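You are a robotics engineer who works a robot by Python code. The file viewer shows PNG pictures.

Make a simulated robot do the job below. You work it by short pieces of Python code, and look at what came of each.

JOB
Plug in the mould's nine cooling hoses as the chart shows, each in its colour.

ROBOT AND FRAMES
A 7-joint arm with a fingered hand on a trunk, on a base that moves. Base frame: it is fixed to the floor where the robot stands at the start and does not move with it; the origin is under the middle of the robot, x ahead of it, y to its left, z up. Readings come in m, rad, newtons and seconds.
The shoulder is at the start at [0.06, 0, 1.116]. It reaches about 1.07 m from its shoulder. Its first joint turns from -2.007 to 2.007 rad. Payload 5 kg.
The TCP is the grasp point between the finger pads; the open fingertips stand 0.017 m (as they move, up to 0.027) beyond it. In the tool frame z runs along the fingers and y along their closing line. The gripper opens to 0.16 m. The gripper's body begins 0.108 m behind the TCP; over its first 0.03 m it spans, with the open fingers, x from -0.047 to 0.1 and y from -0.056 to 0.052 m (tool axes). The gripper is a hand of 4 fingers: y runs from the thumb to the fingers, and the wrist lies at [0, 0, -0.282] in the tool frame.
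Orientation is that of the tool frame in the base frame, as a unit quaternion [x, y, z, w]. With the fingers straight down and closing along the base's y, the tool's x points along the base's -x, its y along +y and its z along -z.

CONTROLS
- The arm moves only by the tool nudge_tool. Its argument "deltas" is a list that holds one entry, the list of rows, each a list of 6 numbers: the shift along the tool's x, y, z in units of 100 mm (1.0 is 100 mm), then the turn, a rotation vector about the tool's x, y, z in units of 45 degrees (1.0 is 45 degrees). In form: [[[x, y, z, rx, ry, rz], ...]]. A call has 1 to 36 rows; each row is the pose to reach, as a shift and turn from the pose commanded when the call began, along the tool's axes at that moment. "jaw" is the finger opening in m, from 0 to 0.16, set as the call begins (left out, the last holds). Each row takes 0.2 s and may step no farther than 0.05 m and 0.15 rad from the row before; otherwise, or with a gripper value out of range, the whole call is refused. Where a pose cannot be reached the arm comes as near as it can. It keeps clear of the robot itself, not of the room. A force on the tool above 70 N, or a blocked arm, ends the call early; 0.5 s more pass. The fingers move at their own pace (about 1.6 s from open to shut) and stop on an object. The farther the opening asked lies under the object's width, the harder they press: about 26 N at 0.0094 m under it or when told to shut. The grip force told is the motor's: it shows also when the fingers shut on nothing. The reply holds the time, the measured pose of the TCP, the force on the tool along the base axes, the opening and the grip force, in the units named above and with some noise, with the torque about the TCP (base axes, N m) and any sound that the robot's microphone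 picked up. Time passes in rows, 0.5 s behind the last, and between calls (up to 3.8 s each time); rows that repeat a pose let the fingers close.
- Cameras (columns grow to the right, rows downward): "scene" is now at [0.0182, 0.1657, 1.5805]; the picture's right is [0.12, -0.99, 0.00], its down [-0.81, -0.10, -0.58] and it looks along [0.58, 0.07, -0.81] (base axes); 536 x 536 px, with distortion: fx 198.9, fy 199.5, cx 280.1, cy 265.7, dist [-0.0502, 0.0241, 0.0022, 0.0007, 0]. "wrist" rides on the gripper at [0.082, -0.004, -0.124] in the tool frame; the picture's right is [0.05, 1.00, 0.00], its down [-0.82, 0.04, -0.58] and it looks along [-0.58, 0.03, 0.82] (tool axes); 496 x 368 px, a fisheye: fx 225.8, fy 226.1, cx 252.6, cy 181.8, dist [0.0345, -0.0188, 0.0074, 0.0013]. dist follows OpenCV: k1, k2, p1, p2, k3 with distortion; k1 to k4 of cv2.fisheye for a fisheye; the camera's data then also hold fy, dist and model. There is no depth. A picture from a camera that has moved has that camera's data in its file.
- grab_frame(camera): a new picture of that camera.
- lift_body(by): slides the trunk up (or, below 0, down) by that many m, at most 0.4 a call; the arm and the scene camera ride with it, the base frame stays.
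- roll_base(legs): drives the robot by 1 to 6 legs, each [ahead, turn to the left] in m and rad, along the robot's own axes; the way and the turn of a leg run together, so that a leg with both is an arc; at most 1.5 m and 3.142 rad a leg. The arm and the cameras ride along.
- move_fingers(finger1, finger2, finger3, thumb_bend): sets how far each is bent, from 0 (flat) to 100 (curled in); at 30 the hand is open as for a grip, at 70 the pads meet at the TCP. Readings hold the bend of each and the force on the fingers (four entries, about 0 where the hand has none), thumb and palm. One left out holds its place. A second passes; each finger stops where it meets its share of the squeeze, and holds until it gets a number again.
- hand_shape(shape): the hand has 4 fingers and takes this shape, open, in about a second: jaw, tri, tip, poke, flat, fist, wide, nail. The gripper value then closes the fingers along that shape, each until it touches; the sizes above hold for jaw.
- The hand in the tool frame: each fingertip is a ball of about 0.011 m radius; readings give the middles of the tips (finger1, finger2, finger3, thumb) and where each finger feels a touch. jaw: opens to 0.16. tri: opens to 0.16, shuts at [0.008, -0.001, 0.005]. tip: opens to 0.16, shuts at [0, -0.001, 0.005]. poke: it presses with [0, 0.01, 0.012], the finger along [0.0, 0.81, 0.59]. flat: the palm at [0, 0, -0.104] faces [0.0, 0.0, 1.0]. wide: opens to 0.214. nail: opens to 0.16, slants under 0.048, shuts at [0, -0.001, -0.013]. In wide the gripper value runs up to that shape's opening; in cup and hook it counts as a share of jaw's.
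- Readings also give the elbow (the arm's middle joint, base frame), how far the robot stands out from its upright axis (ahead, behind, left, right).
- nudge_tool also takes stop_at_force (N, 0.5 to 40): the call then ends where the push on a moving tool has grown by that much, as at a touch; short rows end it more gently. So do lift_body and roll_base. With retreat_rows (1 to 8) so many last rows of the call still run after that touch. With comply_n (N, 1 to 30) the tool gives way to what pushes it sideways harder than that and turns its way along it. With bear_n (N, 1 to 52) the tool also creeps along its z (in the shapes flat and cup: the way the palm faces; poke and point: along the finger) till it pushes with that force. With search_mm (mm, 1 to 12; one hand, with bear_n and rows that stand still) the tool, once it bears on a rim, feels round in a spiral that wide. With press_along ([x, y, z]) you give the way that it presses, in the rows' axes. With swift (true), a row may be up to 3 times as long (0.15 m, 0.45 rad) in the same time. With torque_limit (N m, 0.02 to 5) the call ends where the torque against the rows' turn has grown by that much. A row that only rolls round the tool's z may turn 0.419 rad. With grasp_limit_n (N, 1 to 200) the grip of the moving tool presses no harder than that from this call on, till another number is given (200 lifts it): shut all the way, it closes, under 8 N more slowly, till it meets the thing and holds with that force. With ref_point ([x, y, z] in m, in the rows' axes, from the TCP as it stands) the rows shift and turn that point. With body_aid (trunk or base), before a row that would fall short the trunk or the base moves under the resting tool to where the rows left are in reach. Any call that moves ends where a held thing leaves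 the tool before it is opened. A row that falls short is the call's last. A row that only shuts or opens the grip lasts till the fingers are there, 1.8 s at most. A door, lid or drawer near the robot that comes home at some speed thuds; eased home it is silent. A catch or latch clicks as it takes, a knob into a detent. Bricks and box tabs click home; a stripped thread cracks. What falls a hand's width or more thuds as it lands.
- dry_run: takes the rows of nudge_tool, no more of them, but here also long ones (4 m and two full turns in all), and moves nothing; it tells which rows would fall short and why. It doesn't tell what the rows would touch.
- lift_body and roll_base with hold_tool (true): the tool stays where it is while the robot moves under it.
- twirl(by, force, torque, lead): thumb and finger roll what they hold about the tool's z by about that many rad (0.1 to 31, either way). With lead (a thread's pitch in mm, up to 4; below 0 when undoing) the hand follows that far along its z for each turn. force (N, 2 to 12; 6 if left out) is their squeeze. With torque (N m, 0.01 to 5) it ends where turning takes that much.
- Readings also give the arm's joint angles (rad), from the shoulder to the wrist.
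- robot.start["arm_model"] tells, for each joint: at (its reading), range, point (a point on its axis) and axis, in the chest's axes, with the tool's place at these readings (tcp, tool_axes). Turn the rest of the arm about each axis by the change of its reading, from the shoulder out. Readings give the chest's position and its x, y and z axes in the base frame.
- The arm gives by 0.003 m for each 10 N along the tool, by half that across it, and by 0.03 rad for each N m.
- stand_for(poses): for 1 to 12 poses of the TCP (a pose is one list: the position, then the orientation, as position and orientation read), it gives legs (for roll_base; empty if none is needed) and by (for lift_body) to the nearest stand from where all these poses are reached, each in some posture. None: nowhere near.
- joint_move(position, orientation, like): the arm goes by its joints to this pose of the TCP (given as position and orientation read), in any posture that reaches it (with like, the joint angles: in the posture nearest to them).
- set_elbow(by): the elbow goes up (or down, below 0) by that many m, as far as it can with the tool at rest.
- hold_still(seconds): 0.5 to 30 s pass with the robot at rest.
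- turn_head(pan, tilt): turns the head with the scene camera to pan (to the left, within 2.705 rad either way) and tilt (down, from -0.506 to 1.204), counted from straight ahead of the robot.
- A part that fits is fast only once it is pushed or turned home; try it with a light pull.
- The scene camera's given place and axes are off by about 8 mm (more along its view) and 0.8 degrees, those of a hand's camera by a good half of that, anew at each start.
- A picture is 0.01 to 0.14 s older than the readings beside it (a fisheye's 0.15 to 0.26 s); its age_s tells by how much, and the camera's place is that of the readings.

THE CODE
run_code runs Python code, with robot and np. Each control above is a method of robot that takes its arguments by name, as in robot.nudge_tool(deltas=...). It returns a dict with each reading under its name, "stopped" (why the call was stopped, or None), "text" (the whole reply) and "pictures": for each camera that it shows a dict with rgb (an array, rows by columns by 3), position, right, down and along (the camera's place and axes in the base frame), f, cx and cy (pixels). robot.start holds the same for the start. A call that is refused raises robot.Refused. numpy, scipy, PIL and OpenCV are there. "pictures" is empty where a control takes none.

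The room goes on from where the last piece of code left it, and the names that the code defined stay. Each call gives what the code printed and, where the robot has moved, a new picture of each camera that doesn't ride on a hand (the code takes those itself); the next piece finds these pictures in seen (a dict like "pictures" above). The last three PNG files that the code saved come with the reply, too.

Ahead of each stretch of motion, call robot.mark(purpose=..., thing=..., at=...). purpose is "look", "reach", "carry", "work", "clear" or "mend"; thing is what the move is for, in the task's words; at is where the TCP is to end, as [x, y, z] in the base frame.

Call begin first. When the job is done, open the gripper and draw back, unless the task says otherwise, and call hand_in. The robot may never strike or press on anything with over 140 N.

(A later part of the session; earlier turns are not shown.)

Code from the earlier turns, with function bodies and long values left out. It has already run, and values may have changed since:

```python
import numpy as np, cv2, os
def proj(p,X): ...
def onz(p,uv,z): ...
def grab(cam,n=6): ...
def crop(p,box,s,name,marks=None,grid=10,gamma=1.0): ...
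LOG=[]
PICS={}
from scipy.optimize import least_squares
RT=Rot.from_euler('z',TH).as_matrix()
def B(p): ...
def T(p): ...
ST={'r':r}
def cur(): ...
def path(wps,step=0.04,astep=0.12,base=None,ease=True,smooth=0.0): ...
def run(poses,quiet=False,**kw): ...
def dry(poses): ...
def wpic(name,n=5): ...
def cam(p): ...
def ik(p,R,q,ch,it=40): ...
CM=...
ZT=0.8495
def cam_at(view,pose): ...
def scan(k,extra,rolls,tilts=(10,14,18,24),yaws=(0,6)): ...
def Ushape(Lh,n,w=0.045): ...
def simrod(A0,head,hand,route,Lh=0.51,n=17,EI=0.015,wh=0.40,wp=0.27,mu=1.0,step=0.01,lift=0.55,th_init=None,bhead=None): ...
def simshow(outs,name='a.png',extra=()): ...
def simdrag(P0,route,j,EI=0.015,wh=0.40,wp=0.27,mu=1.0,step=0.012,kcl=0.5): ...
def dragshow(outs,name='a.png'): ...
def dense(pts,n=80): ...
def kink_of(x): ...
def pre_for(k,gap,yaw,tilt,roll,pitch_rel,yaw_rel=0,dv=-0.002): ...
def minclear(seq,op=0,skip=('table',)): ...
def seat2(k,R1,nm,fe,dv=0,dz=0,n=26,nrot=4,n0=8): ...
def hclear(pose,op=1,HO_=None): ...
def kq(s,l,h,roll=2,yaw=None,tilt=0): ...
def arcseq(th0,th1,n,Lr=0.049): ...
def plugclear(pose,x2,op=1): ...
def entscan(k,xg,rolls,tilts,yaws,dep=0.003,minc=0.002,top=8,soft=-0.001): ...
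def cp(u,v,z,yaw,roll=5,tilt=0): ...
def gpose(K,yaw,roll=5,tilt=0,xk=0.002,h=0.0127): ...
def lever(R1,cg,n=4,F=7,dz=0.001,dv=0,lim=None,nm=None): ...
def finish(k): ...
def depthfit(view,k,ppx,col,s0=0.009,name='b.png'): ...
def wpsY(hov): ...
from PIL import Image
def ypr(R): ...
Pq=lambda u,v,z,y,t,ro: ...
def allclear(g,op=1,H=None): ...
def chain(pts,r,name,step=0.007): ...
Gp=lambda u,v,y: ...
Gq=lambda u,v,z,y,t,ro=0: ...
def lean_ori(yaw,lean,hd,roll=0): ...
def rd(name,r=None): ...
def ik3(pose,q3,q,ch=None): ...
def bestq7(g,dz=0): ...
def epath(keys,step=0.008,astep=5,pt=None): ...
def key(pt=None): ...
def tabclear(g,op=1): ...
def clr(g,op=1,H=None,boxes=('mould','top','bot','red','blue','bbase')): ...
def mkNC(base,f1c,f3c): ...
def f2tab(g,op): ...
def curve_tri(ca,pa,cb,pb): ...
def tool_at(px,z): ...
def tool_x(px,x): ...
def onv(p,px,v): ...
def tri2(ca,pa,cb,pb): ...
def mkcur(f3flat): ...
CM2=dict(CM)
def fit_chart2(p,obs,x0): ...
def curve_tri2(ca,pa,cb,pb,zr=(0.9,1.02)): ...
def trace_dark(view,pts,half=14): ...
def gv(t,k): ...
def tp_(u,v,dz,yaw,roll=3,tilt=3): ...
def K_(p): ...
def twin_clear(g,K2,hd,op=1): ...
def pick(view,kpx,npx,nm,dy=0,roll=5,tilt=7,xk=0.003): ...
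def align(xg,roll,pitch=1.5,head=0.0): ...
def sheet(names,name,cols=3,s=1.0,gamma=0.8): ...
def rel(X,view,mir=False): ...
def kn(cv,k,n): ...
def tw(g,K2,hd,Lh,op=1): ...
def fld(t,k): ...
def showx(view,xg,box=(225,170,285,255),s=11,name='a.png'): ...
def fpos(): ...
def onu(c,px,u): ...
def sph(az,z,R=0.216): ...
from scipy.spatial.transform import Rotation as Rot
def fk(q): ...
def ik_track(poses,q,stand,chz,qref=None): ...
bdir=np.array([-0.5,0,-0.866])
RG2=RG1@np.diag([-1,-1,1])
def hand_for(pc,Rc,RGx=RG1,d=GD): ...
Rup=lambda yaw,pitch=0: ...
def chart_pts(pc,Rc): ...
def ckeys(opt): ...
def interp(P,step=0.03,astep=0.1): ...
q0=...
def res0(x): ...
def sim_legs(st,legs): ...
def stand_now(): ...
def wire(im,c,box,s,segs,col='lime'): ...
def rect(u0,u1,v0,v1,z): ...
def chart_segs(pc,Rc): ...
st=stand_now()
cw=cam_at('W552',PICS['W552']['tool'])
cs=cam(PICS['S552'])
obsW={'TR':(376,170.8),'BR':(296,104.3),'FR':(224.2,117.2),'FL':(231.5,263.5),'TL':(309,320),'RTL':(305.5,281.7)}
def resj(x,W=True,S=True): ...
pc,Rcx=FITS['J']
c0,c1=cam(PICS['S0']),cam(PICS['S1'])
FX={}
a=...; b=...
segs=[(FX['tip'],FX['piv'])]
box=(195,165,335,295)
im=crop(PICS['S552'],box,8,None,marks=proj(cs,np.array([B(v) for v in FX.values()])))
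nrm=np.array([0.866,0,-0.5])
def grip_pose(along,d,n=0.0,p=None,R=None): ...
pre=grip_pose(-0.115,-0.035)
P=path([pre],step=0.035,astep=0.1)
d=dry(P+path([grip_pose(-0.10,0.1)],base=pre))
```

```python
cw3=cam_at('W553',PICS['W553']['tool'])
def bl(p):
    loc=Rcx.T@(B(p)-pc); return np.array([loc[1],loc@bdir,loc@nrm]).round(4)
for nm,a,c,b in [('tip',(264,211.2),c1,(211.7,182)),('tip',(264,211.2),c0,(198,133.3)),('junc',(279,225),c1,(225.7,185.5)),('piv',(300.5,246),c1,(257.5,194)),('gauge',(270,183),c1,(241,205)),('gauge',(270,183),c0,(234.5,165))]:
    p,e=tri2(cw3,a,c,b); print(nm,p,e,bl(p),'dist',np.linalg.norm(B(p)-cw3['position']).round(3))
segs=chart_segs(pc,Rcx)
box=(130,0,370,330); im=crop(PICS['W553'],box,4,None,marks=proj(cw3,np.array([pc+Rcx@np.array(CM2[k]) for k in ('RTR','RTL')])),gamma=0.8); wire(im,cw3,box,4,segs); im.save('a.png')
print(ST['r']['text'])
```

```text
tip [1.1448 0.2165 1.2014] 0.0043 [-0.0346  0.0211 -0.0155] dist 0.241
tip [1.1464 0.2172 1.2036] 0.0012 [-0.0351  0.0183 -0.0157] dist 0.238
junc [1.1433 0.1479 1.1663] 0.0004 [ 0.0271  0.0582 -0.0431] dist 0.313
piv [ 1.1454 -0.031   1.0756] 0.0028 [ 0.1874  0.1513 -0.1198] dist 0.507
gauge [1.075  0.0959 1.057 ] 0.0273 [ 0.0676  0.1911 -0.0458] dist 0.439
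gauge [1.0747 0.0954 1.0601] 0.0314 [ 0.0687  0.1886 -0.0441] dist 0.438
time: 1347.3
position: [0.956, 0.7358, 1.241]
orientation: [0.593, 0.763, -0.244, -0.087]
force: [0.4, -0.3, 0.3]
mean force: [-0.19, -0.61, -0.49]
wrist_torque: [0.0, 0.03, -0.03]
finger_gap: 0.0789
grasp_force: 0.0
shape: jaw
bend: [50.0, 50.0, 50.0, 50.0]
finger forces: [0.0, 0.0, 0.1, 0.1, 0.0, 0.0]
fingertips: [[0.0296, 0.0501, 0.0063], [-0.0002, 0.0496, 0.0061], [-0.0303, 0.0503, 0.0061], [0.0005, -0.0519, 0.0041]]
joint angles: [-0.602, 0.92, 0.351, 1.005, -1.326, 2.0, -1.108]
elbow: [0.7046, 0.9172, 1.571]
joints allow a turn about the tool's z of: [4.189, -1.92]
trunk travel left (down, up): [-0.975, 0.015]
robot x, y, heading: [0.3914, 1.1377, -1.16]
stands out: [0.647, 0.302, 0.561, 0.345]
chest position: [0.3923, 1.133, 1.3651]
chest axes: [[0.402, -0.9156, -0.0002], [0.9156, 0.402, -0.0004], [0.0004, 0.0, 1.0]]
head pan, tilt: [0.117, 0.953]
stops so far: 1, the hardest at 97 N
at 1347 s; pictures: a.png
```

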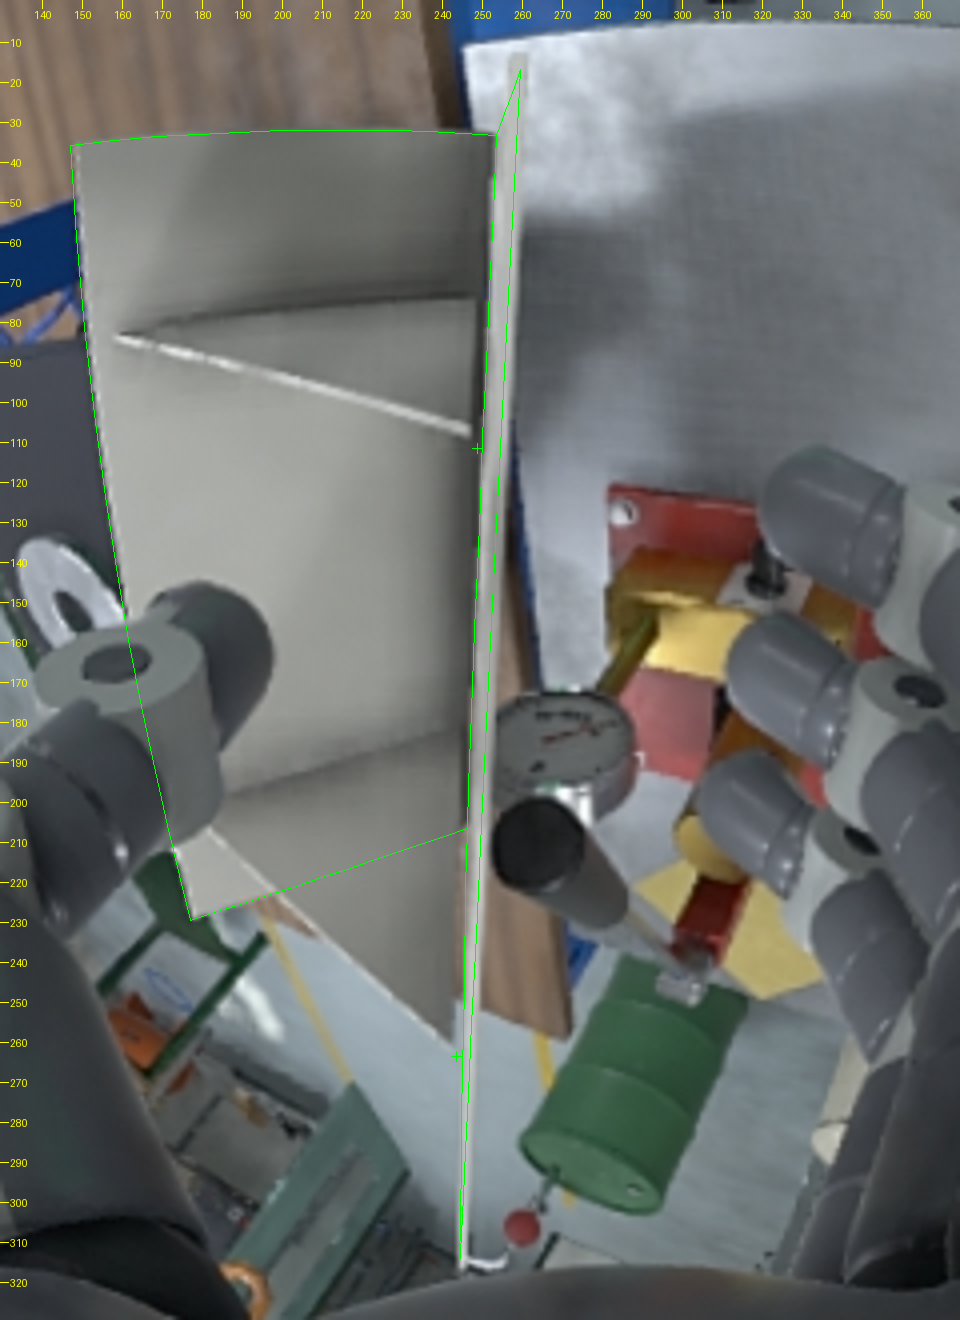

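```python
for z in (0.0,0.1,0.2,0.3): print('base rim z',z,T(onz(cw,(277,13),z)).round(3))
print('leg foot',T(onz(cw,(305,19),0)).round(3),T(onz(cw,(305,28),0)).round(3),' table corner',T(onz(cw,(264,18.5),ZT)).round(3),T(onz(cw,(112.5,55),ZT)).round(3))
print(robot.start['text'][:1500])
crop(PICS['W552'],(200,0,350,80),8,'a.png',gamma=0.8); crop(PICS['S553'],(240,300,440,480),5,'b.png',gamma=0.8)
```

```text
base rim z 0.0 [0.749 0.596 0.   ]
base rim z 0.1 [0.774 0.594 0.1  ]
base rim z 0.2 [0.799 0.591 0.2  ]
base rim z 0.3 [0.824 0.589 0.3  ]
leg foot [0.911 0.549 0.   ] [0.907 0.494 0.   ]  table corner [0.929 0.566 0.85 ] [0.338 0.572 0.85 ]
time: 0.0
position: [0.4572, -0.297, 1.3442]
orientation: [0.0, 1.0, 0.0, 0.0]
force: [0.0, -0.7, 0.6]
wrist_torque: [0.0, 0.01, -0.01]
finger_gap: 0.1598
grasp_force: 0.0
shape: jaw
bend: [30.0, 30.0, 30.0, 30.0]
finger forces: [0.0, 0.0, 0.0, 0.0, 0.1, 0.0]
fingertips: [[0.0297, 0.0903, 0.0065], [-0.0007, 0.09, 0.0074], [-0.0301, 0.0898, 0.0066], [-0.0009, -0.0915, 0.0042]]
joint angles: [0.916, 0.243, 0.377, 1.07, -0.956, 2.335, -3.011]
elbow: [0.1502, -0.092, 1.4824]
trunk travel left (down, up): [-0.725, 0.265]
robot x, y, heading: [0.0014, 0.0005, -0.001]
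stands out: [0.513, 0.302, 0.345, 0.405]
chest position: [-0.0003, -0.0004, 1.1166]
chest axes: [[1.0, 0.0, 0.0], [0.0, 1.0, 0.0], [0.0, 0.0, 1.0]]
head pan, tilt: [0.117, 0.953]
at 1347 s; pictures: a.png, b.png
```

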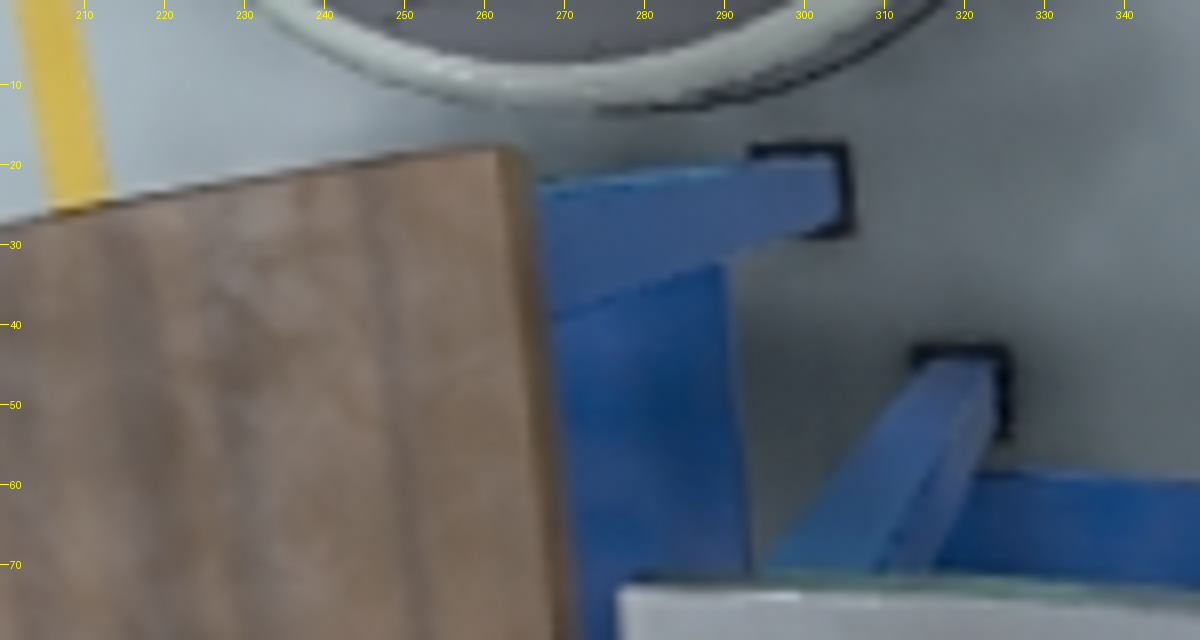

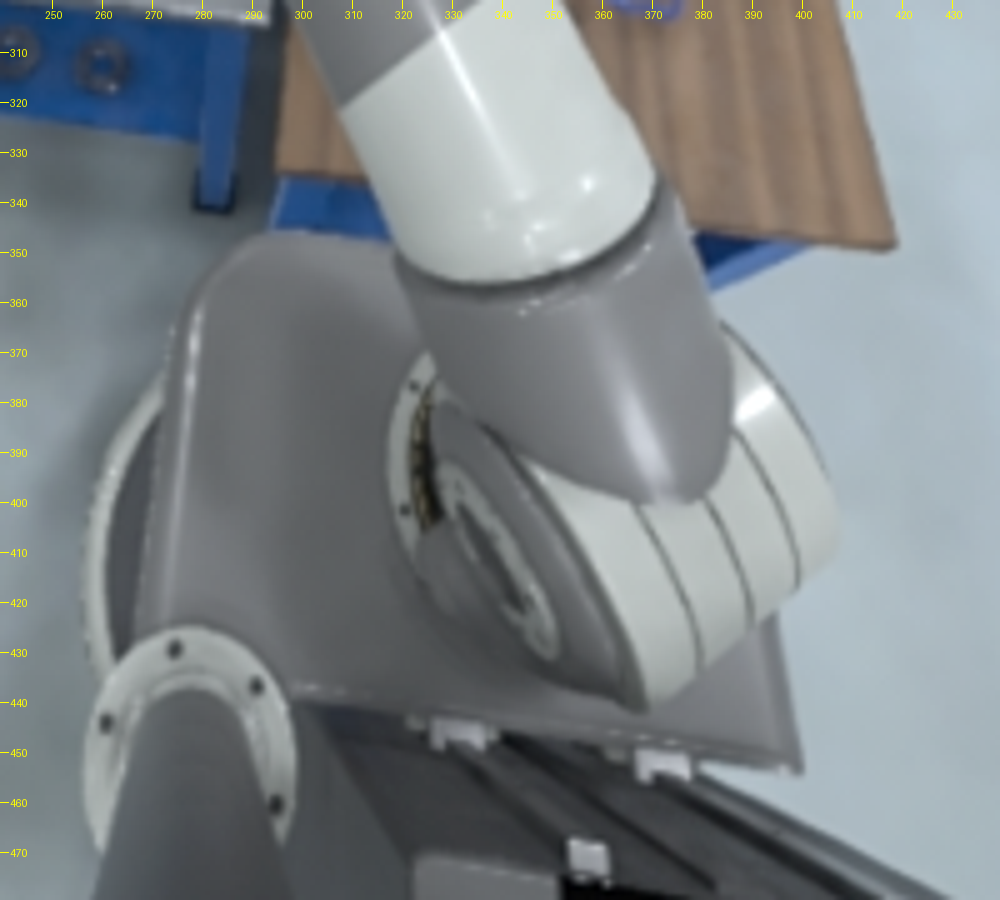

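```python
obs3={'TR':(259.3,13.0),'BR':(253.5,33.3),'FR':(148.5,35.5),'FL':(177.5,229),'TL':(245,316),'RTL':(243,261)}
def resk(x):
    R=Rot.from_rotvec(x[3:6]).as_matrix()
    return np.r_[resj(x,1,0),np.concatenate([proj(cw3,x[:3]+R@np.array(CM2[k]))-uv for k,uv in obs3.items()])]
s=least_squares(resk,np.r_[pc,Rot.from_matrix(Rcx).as_rotvec()]); R=Rot.from_rotvec(s.x[3:]).as_matrix()
print(T(s.x[:3]),Rot.from_matrix(RT.T@R).as_euler('ZYX',degrees=True),s.fun.round(1),bl(T(s.x[:3])))
print('TR',tri2(cw3,obs3['TR'],cw,obsW['TR']),bl(tri2(cw3,obs3['TR'],cw,obsW['TR'])[0]),'TL',bl(tri2(cw3,obs3['TL'],cw,obsW['TL'])[0]))
pc,Rcx=s.x[:3],R
ALG=-0.088
P=path([grip_pose(ALG-0.004,0.02),grip_pose(ALG,0.08)],step=0.025)
robot.mark(purpose='mend',thing='chart',at=[float(x) for x in grip_pose(ALG,0.10)[0]])
r=run(P)
if not r['stopped']:
    r=run([grip_pose(ALG,d) for d in (0.085,0.09,0.095,0.099,0.099)],stop_at_force=3)
    print(bl(T(cur()[0])),fld(r['text'],'finger forces'))
wpic('W554'); Image.fromarray(PICS['W554']['rgb']).resize((1240,920),Image.LANCZOS).save('a.png')
```

```text
[1.138  0.189  1.2322] [158.3763 -57.6245  18.0321] [-0.3 -1.6  0.2 -1.1  0.2 -1.  -0.  -0.5 -0.2 -0.7  1.4  0.6 -0.2  1.4  0.3 -0.5 -1.  -0.3 -0.3  0.2 -0.5  0.   0.6  2. ] [-0.0018  0.0004  0.0002]
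TR (array([1.1616, 0.3971, 1.1996]), np.float64(0.0017)) [-0.2138 -0.0017  0.001 ] TL [ 0.2119 -0.0006 -0.0009]
t 1349.0 uvz [1.1069 0.2693 1.1468] F(uvz) [0.6 0.9 0.3] Tq [-0.01  0.03  0.03] gap 0.0793 grip 0.0 stop None
   q [-0.463, 0.991, 0.394, 1.152, -1.297, 1.733, -0.939] elbow [0.974 0.533 1.548] chest z 1.3667
   >> joints allow a turn about the tool's z of: [4.014, -2.094]
   >> stops so far: 1, the hardest at 97 N
t 1350.8 uvz [1.0981 0.2672 1.1301] F(uvz) [-0.1 -0.2 -0.6] Tq [0.   0.01 0.04] gap 0.0793 grip 0.1 stop None
   q [-0.445, 1.002, 0.394, 1.18, -1.292, 1.689, -0.908] elbow [0.969 0.528 1.546] chest z 1.3667
   >> joints allow a turn about the tool's z of: [4.014, -2.094]
   >> stops so far: 1, the hardest at 97 N
[-0.0893  0.1008 -0.0006] [0.1, 0.0, 0.0, 0.0, 0.0, 0.0]
at 1351 s; pictures: scene, a.png
```

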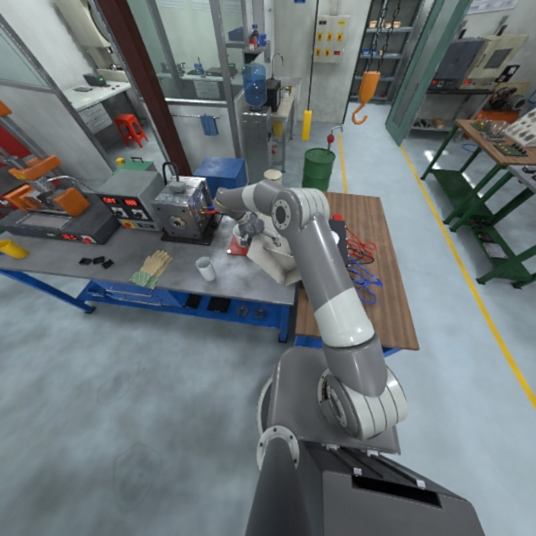

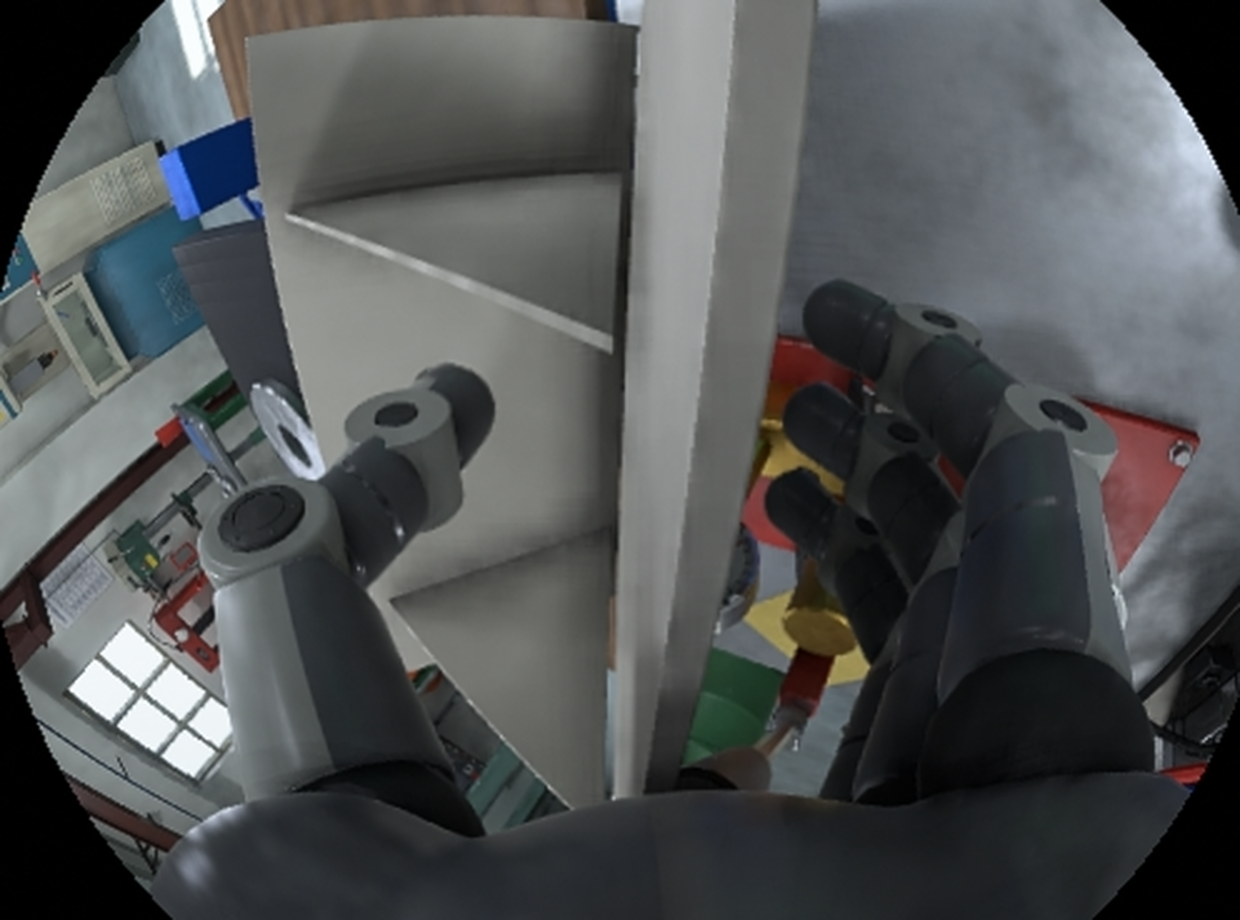

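```python
g0=ST['cmd']
r=run([g0]*2,jaw=0.0,grasp_limit_n=200)
print(fld(r['text'],'finger forces'),fld(r['text'],'fingertips'))
wpic('W555')
if r['grasp_force']>10:
    up=(g0[0]+B([0,0.008,0.04]),g0[1])
    robot.mark(purpose='mend',thing='chart',at=[float(x) for x in up[0]])
    r=run(path([up],step=0.008)+[up]*3)
    print(fld(r['text'],'finger forces'),fld(r['text'],'mean force'))
    wpic('W556'); PICS['S556']=grab('scene')
    sheet(['W555','W556'],'a.png',cols=2,s=1.6)
```

```text
t 1354.6 uvz [1.0977 0.2686 1.1295] F(uvz) [0.  0.1 0. ] Tq [-0.01 -0.08  0.01] gap 0.0 grip 26.2 stop None
   q [-0.443, 1.002, 0.396, 1.182, -1.292, 1.686, -0.906] elbow [0.97  0.526 1.543] chest z 1.3667
   >> touch: [[0.03, -0.0005, 0.0064], [0.0003, -0.0008, 0.0065], [-0.0291, 0.0001, 0.0053], [-0.0005, -0.0027, 0.0021]]
   >> joints allow a turn about the tool's z of: [4.014, -2.094]
   >> stops so far: 1, the hardest at 97 N
[7.6, 7.6, 7.3, 0.0, 22.3, 0.1] [[0.0297, 0.0081, 0.0066], [0.0007, 0.0083, 0.0057], [-0.0302, 0.0083, 0.0062], [0.0002, -0.0119, 0.0027]]
t 1356.7 uvz [1.0979 0.2749 1.1698] F(uvz) [-0.5  0.3 -2.2] Tq [ 0.2  -0.19 -0.03] gap 0.0 grip 26.1 stop None
   q [-0.452, 0.925, 0.389, 1.211, -1.281, 1.73, -0.946] elbow [0.967 0.544 1.57 ] chest z 1.3667
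   >> touch: [[0.0299, -0.0006, 0.0064], [0.0006, -0.0006, 0.0074], [-0.031, 0.0016, 0.0072], [0.0002, -0.0029, 0.0018]]
   >> joints allow a turn about the tool's z of: [4.014, -1.92]
   >> stops so far: 1, the hardest at 97 N
[8.3, 8.1, 8.5, 0.0, 24.0, 0.0] [-0.6, 0.03, -2.22]
at 1357 s; pictures: scene, a.png
```

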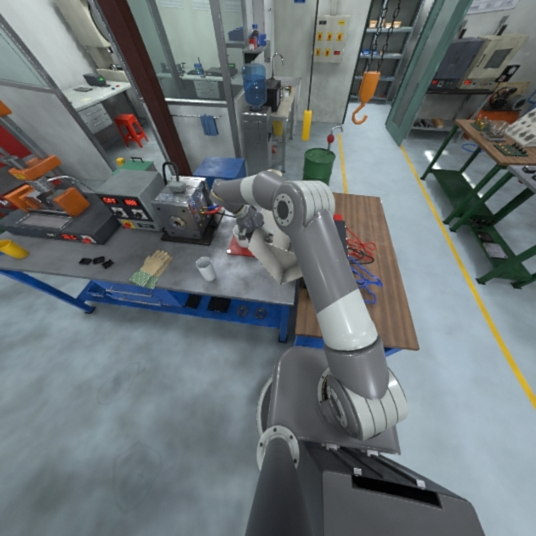

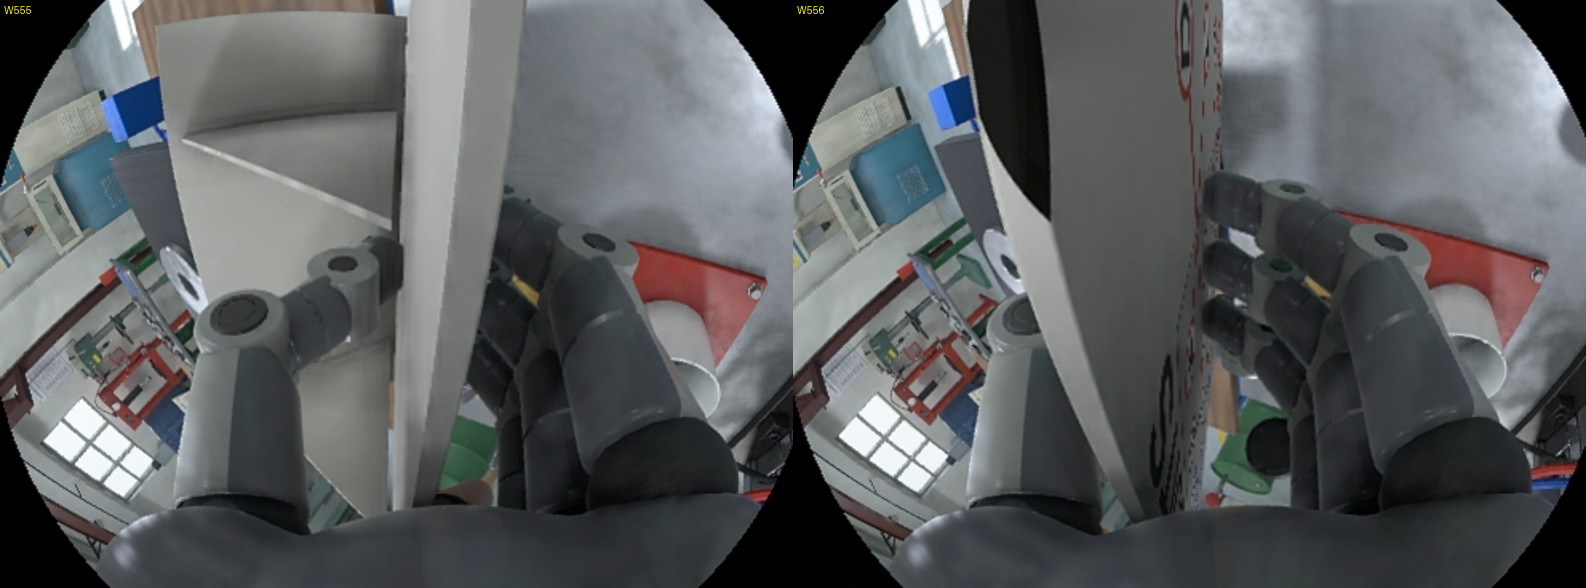

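```python
def in_hand(pose,alg=ALG,d=0.1005,rx=0,ry=0,rz=0):
    """chart pose for a hand pose, chart turned in the pinch by rx,ry,rz (deg, tool axes) about the pads"""
    p,R=pose; Rs=R@Rot.from_rotvec(np.radians([rx,ry,rz])).as_matrix(); Rch=Rs@RG2.T
    piv=p+R@np.array([0,-0.001,0.005])
    return piv-Rch@(bdir*(d+0.005)+np.array([0,alg,0])),Rch
c6=cam(PICS['S556']); cw6=cam_at('W556',PICS['W556']['tool'])
box=(225,190,335,300); im=crop(PICS['S556'],box,10,None,gamma=0.9)
wire(im,c6,box,10,chart_segs(*in_hand(cur()))); wire(im,c6,box,10,chart_segs(*in_hand(cur(),rx=-8)),'red'); im.save('a.png')
box=(0,0,496,368); im=crop(PICS['W556'],box,2.5,None,gamma=0.8,grid=20)
wire(im,cw6,box,2.5,chart_segs(*in_hand(cur(),rx=-8)),'red'); im.save('b.png')
```

```text
at 1357 s; pictures: a.png, b.png
```

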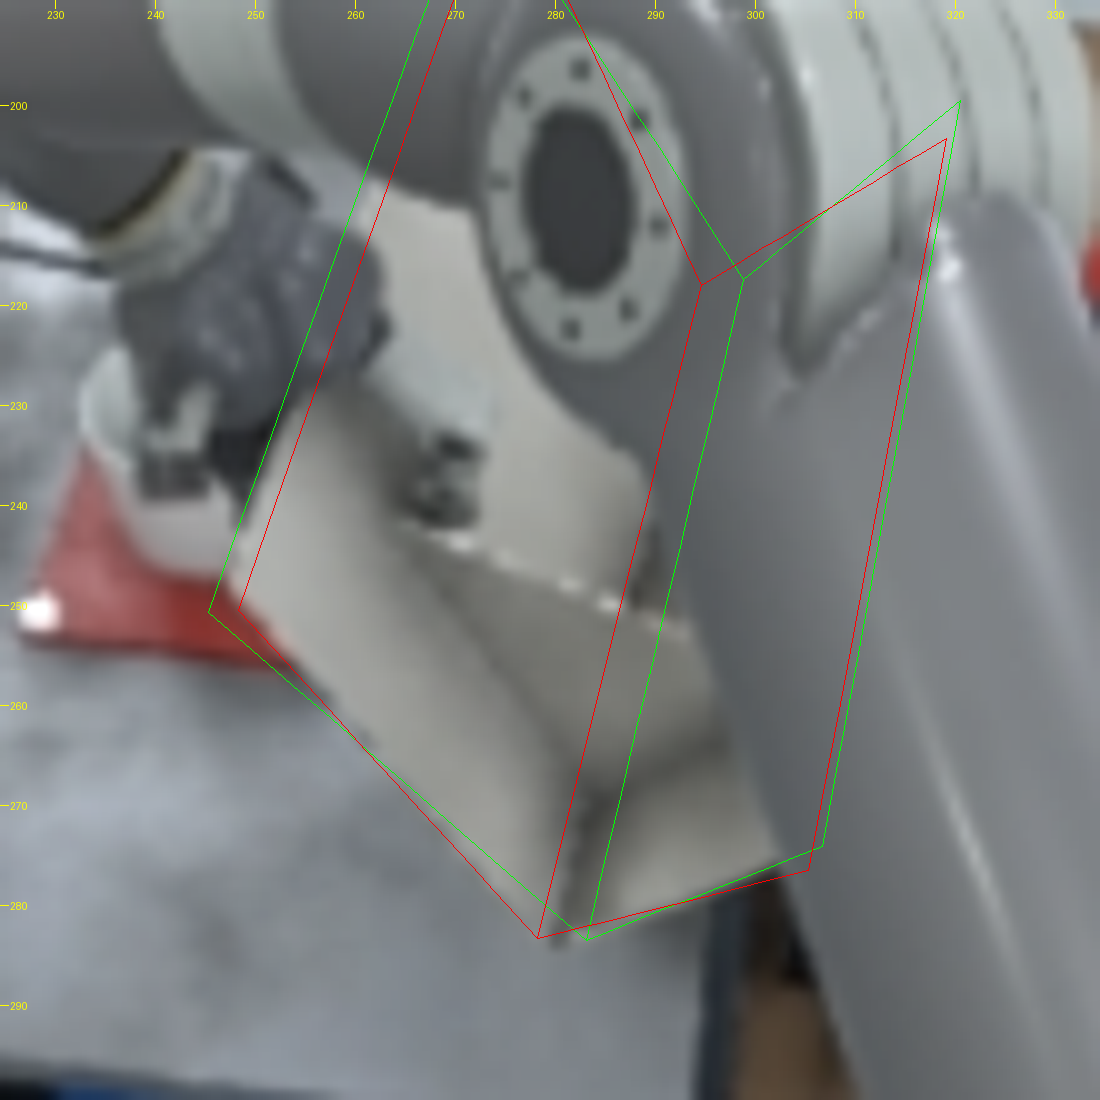

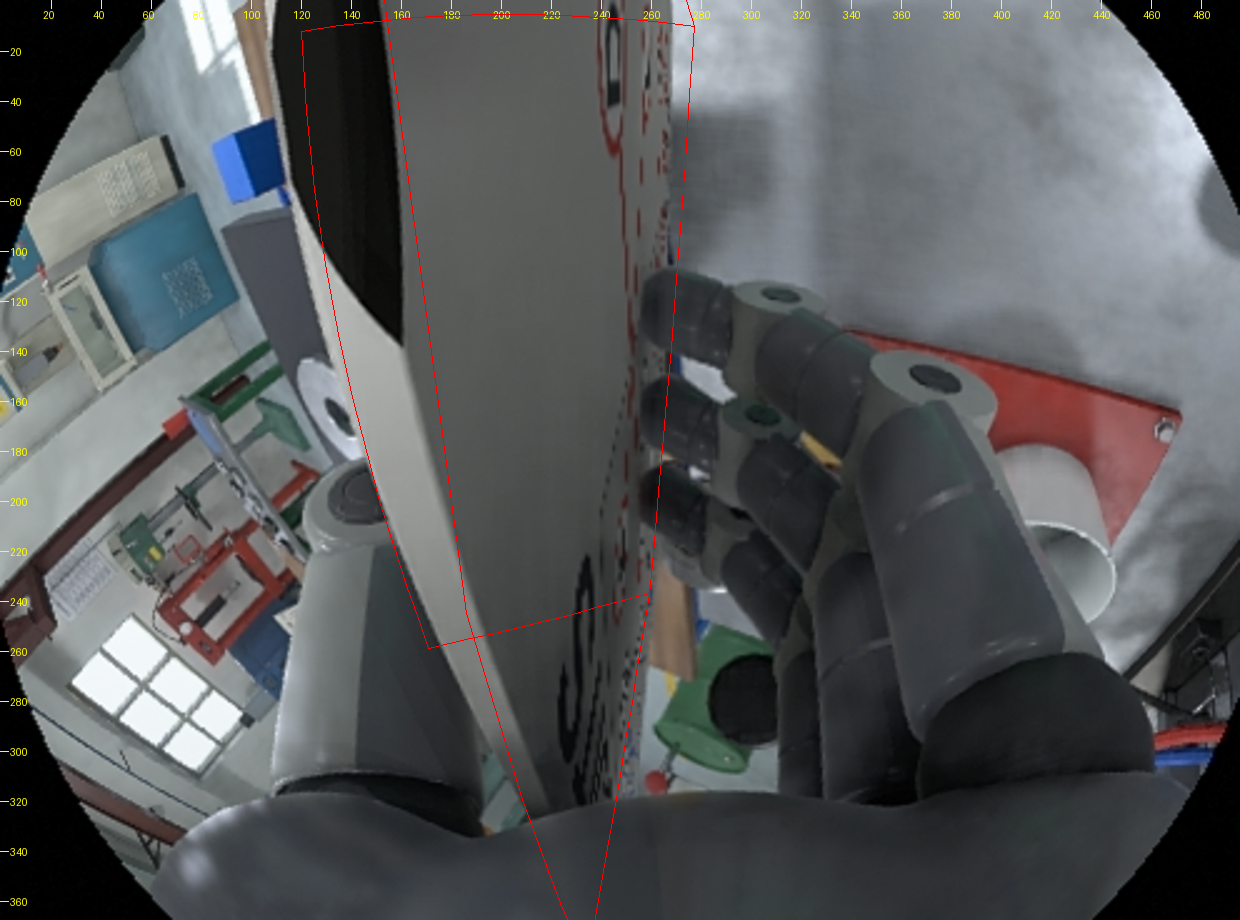

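```python
def obst_clear(Pt):
    # distance of chart points (table frame) to mould box, manifolds, lever and gauge
    def box(lo,hi): 
        d=np.maximum(np.maximum(np.array(lo)-Pt,Pt-np.array(hi)),0); return np.linalg.norm(d,axis=1).min()
    a,b=np.array([1.146,0.217,1.203]),np.array([1.145,-0.031,1.076]); t=np.clip((Pt-a)@(b-a)/((b-a)@(b-a)),0,1)
    lev=np.linalg.norm(Pt-(a+t[:,None]*(b-a)),axis=1).min()-0.012
    return dict(mould=box((0.7245,0.025,0.85),(0.903,0.323,1.118)),man=box((0.70,-0.10,0.85),(0.80,0.42,1.10)),lever=lev,gauge=np.linalg.norm(Pt-[1.085,0.10,1.045],axis=1).min()-0.036,loops=box((0.48,-0.1,0.85),(0.73,0.42,1.06)))
def dense_pts(p,R):
    V={k:np.array(v,float) for k,v in CM.items()}; P=[]
    for a,b,c,d in (('TL','TR','BL','BR'),('BL','BR','FL','FR')):
        s,t=np.meshgrid(np.linspace(0,1,43),np.linspace(0,1,28)); s=s.reshape(-1,1); t=t.reshape(-1,1)
        P.append((V[a]*(1-s)+V[b]*s)*(1-t)+(V[c]*(1-s)+V[d]*s)*t)
    return (np.vstack(P)@R.T+p)@RT
Ru=Rup(160); rv=Rot.from_matrix(Ru@Rcx.T).as_rotvec(); half=lambda f: Rot.from_rotvec(rv*f).as_matrix()@Rcx
KS=[([1.088,0.285,1.245],half(0.15)),([1.035,0.29,1.325],half(0.55)),([0.93,0.28,1.385],Ru),([0.78,0.26,1.385],Rup(105)),([0.60,0.22,1.365],Rup(50)),([0.40,0.15,1.28],Rup(-3))]
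WP=[(B(g),R@RG2) for g,R in KS]
P=path(WP,step=0.025,astep=0.11,smooth=4); print(len(P))
q0=np.array(ST['r']['joint_angles']); st=stand_now(); print(st)
ik=ik_track(P,q0,(st[0],st[1],np.degrees(st[2])),1.3667)
for i in range(0,len(P),3):
    cl=[obst_clear(dense_pts(*in_hand(P[i],rx=a))) for a in (0,-8,-16)]
    print(i,T(P[i][0]).round(3),{k:[round(c[k],3) for c in cl] for k in cl[0] if cl[0][k]<0.1},'q',ik[i][0].round(2),'e %.4f'%ik[i][1])
print(dry(P)['text'])
```

```text
41
Traceback (most recent call last):
  File "code748", line 18, in <module>
    q0=np.array(ST['r']['joint_angles']); st=stand_now(); print(st)
                ~~~~~~~^^^^^^^^^^^^^^^^
KeyError: 'joint_angles'
at 1357 s; pictures: none, as the robot has not moved
```

```python
import ast
def qnow(): 
    v=fld(ST['r']['text'],'joint angles'); return np.array(ast.literal_eval(v) if isinstance(v,str) else v,float)
q0=qnow(); st=stand_now(); print(st)
ik=ik_track(P,q0,(st[0],st[1],np.degrees(st[2])),1.3667)
for i in range(0,len(P),2):
    cl=[obst_clear(dense_pts(*in_hand(P[i],rx=a))) for a in (0,-8,-16)]
    print(i,T(P[i][0]).round(3),{k:[float(round(c[k],3)) for c in cl] for k in cl[0] if cl[0][k]<0.08},'q',ik[i][0].round(2),'e %.4f'%ik[i][1])
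print(dry(P)['text'])
```

```text
(np.float64(0.804781331410683), np.float64(0.8942341575967943), np.float64(-1.5614257279586958))
0 [1.098 0.275 1.178] {'mould': [0.018, 0.009, 0.0], 'lever': [0.03, 0.035, 0.041], 'gauge': [0.047, 0.028, 0.007]} q [-0.43  0.92  0.42  1.21 -1.31  1.75 -0.95] e 0.0000
2 [1.092 0.281 1.216] {'mould': [0.03, 0.026, 0.014], 'lever': [0.055, 0.056, 0.055], 'gauge': [0.06, 0.036, 0.009]} q [-0.34  0.83  0.52  1.28 -1.28  1.72 -0.93] e 0.0000
4 [1.077 0.286 1.261] {'mould': [0.042, 0.041, 0.03], 'gauge': [0.068, 0.042, 0.019]} q [-0.18  0.69  0.62  1.4  -1.16  1.61 -0.91] e 0.0000
6 [1.05  0.289 1.303] {'mould': [0.051, 0.051, 0.04], 'gauge': [0.08, 0.061, 0.05]} q [ 0.04  0.54  0.71  1.53 -0.9   1.4  -0.94] e 0.0000
8 [1.015 0.288 1.336] {'mould': [0.062, 0.06, 0.048]} q [ 0.27  0.41  0.76  1.63 -0.6   1.24 -1.09] e 0.0000
10 [0.972 0.284 1.361] {'mould': [0.071, 0.067, 0.055]} q [ 0.48  0.33  0.78  1.69 -0.28  1.16 -1.34] e 0.0000
12 [0.932 0.28  1.381] {} q [ 0.63  0.28  0.75  1.73 -0.02  1.16 -1.57] e 0.0000
14 [0.896 0.275 1.385] {} q [ 0.66  0.21  0.67  1.79  0.09  1.09 -1.5 ] e 0.0000
16 [0.862 0.271 1.385] {} q [ 0.66  0.15  0.62  1.84  0.13  1.   -1.32] e 0.0000
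18 [0.828 0.266 1.385] {} q [ 0.68  0.11  0.59  1.88  0.13  0.9  -1.11] e 0.0000
20 [0.794 0.262 1.385] {} q [ 0.69  0.09  0.57  1.91  0.07  0.82 -0.86] e 0.0000
22 [0.756 0.255 1.382] {} q [ 0.69  0.09  0.56  1.91 -0.06  0.76 -0.56] e 0.0000
24 [0.715 0.245 1.378] {} q [ 0.68  0.12  0.54  1.89 -0.24  0.73 -0.22] e 0.0000
26 [0.674 0.236 1.373] {'mould': [0.077, 0.065, 0.057]} q [ 0.65  0.17  0.51  1.84 -0.45  0.74  0.11] e 0.0000
28 [0.633 0.227 1.369] {'mould': [0.072, 0.061, 0.053]} q [ 0.63  0.23  0.47  1.78 -0.64  0.81  0.4 ] e 0.0000
30 [0.592 0.217 1.36 ] {'mould': [0.064, 0.053, 0.046]} q [ 0.6   0.32  0.45  1.69 -0.82  0.91  0.64] e 0.0000
32 [0.548 0.202 1.343] {'mould': [0.054, 0.06, 0.075], 'man': [0.065, 0.058, 0.064]} q [ 0.59  0.44  0.43  1.57 -0.97  1.02  0.82] e 0.0000
34 [0.504 0.187 1.324] {'man': [0.075, 0.089, 0.109]} q [ 0.58  0.58  0.42  1.41 -1.09  1.16  0.95] e 0.0000
36 [0.462 0.172 1.306] {'loops': [0.068, 0.056, 0.048]} q [ 0.57  0.73  0.42  1.2  -1.2   1.32  1.02] e 0.0000
38 [0.419 0.157 1.288] {'loops': [0.05, 0.038, 0.034]} q [ 0.54  0.91  0.41  0.91 -1.3   1.51  1.02] e 0.0000
40 [0.4  0.15 1.28] {'loops': [0.042, 0.03, 0.033]} q [ 0.53  1.02  0.43  0.73 -1.38  1.64  0.98] e 0.0000
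every row is in reach
fingertips at the last pose, as now bent (base frame): [[0.312, 0.263, 1.277], [0.3, 0.291, 1.277], [0.289, 0.319, 1.276], [0.319, 0.298, 1.269]]
at 1357 s; pictures: scene
```

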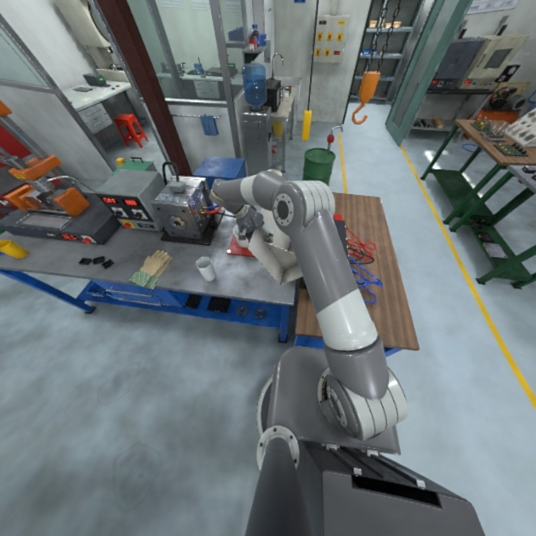

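```python
KS=[([1.088,0.285,1.25],half(0.15)),([1.04,0.29,1.34],half(0.55)),([0.94,0.28,1.41],Ru)]
WP=[(B(g),R@RG2) for g,R in KS]
P=path(WP,step=0.022,astep=0.10,smooth=4); d=dry(P); print(len(P),d['text'][:60])
if 'every row is in reach' in d['text']:
    robot.mark(purpose='mend',thing='chart',at=[float(x) for x in P[-1][0]])
    r=run(P+[P[-1]]*2); print(fld(r['text'],'finger forces'),fld(r['text'],'mean force'))
    wpic('W557'); PICS['S557']=grab('scene')
    c=cam(PICS['S557']); box=(220,140,380,300); im=crop(PICS['S557'],box,6,None,gamma=0.9); wire(im,c,box,6,chart_segs(*in_hand(cur()))); im.save('a.png')
    c=cam_at('W557',cur()); box=(0,0,496,368); im=crop(PICS['W557'],box,2.2,None,gamma=0.8,grid=20); wire(im,c,box,2.2,chart_segs(*in_hand(cur()))); im.save('b.png')
```

```text
17 every row is in reach
fingertips at the last pose, as now be
t 1360.8 uvz [0.9406 0.2791 1.4087] F(uvz) [-0.1 -0.1 -2.6] Tq [ 0.23 -0.07  0.04] gap 0.0 grip 26.2 stop None
   q [0.757, 0.304, 0.916, 1.677, -0.082, 1.232, -1.548] elbow [0.732 0.706 1.727] chest z 1.3666
   >> touch: [[0.0311, 0.0006, 0.0058], [0.0006, -0.0008, 0.0044], [-0.0301, -0.0015, 0.004], [-0.0006, -0.0033, 0.0037]]
   >> joints allow a turn about the tool's z of: [4.712, -2.094]
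   >> stops so far: 1, the hardest at 97 N
[8.4, 6.8, 6.4, 0.0, 22.8, 0.0] [-0.06, -0.18, -2.58]
at 1361 s; pictures: scene, a.png, b.png
```

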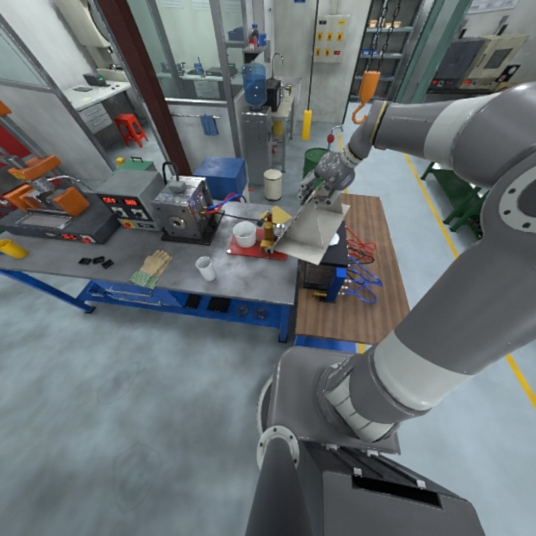

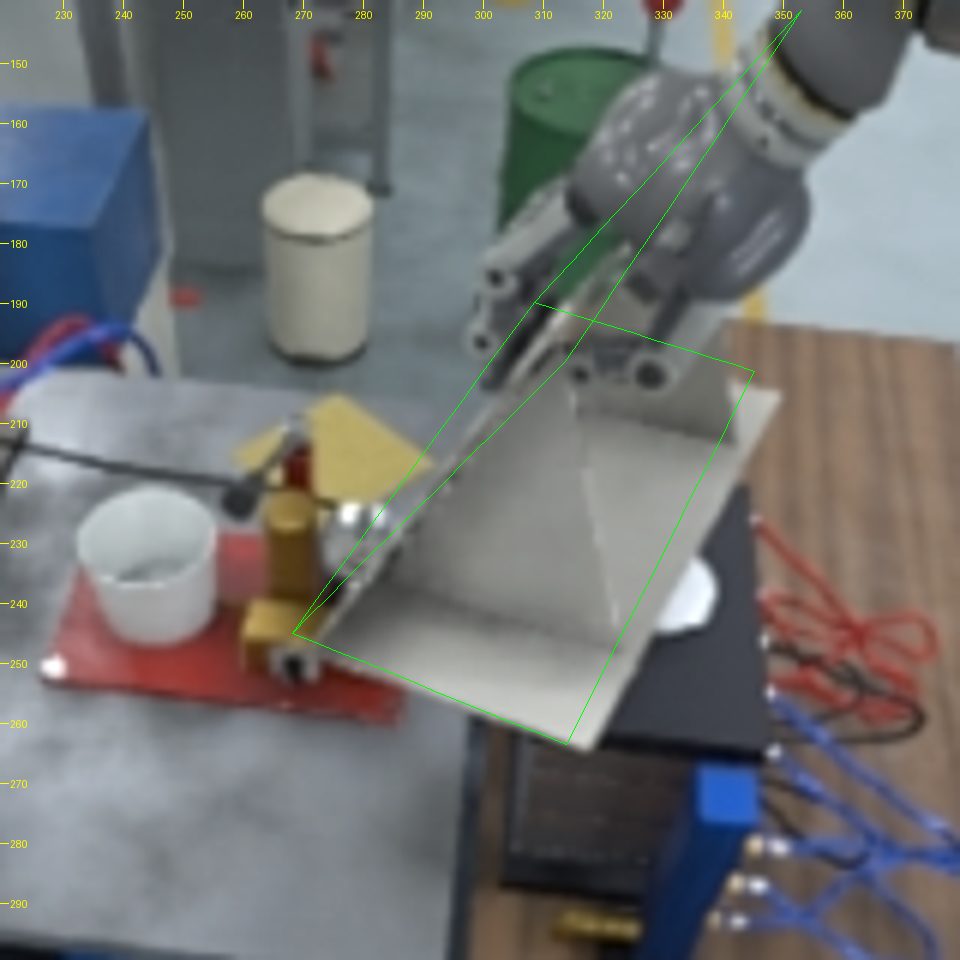

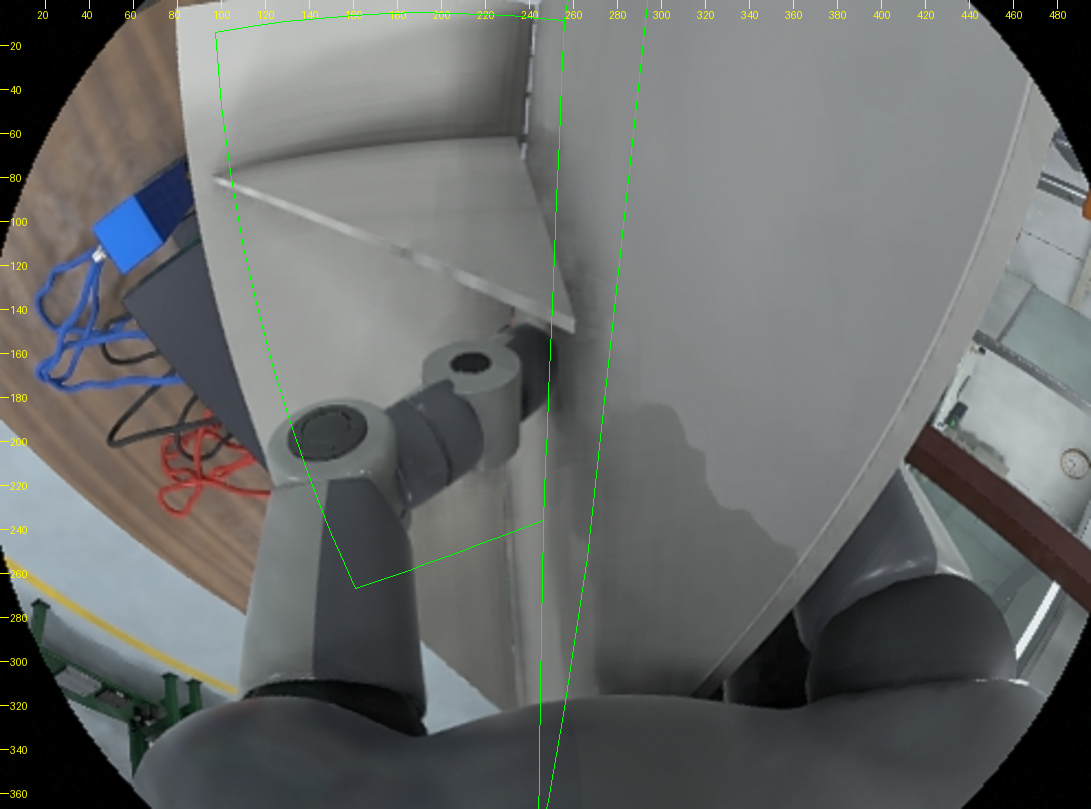

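```python
CM2['RFR']=[0.032,-0.129,-0.262]
def fit_hang(obs,x0=(0,0,0,0,0)):
    def res(x):
        out=[]
        for c,pose,o_ in obs:
            p,R=in_hand(pose,ALG+x[3],0.1005+x[4],*x[:3]); out+=[proj(c,p+R@np.array(CM2[k]))-uv for k,uv in o_.items()]
        return np.r_[np.concatenate(out),x[3:]*300]
    s=least_squares(res,np.array(x0,float)); return s.x,s.fun
c7=cam(PICS['S557']); cw7=cam_at('W557',PICS['W557']['tool']); h7=PICS['W557']['tool']
x,f=fit_hang([(c7,h7,{'BR':(272,247),'FR':(318,264.5),'FL':(349.3,205)}),(cw7,h7,{'FR':(80,3),'RFR':(97,80),'RTR':(259,147)})]); print(x,f.round(1))
HX=x
p,R=in_hand(h7,ALG+x[3],0.1005+x[4],*x[:3]); print(T(p),Rot.from_matrix(RT.T@R).as_euler('ZYX',degrees=True),{k:T(p+R@np.array(v)).round(3) for k,v in CM.items()})
# hose loops from this side, with the earlier front view
box=(335,205,400,320); crop(PICS['S557'],box,9,'a.png',gamma=0.8,marks=proj(c7,np.array([B(v) for v in [(0.480,0.044,0.855),(0.517,0.086,0.91),(0.512,0.063,0.954),(0.490,0.28,0.96),(0.517,0.29,0.90),(0.506,0.345,0.855)]])))
crop(PICS['W557'],(0,90,140,250),6.5,'b.png',gamma=0.8,marks=proj(cw7,np.array([B(v) for v in [(0.480,0.044,0.855),(0.517,0.086,0.91),(0.512,0.063,0.954),(0.490,0.28,0.96),(0.517,0.29,0.90),(0.506,0.345,0.855)]])))
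```

```text
[5.0417 2.6207 1.5383 0.0027 0.003 ] [-1.6  1.2 -0.4 -0.  -1.5 -0.5  0.1  1.5  0.6 -0.9  1.9  0.2  0.8  0.9]
[0.8683 0.2088 1.4973] [160.2278  -5.2692  -3.3161] {'TL': array([0.796, 0.01 , 1.485]), 'TR': array([0.941, 0.408, 1.51 ]), 'BL': array([ 0.921, -0.019,  1.21 ]), 'BR': array([1.066, 0.379, 1.234]), 'FL': array([0.739, 0.047, 1.226]), 'FR': array([0.884, 0.444, 1.25 ])}
at 1361 s; pictures: a.png, b.png
```

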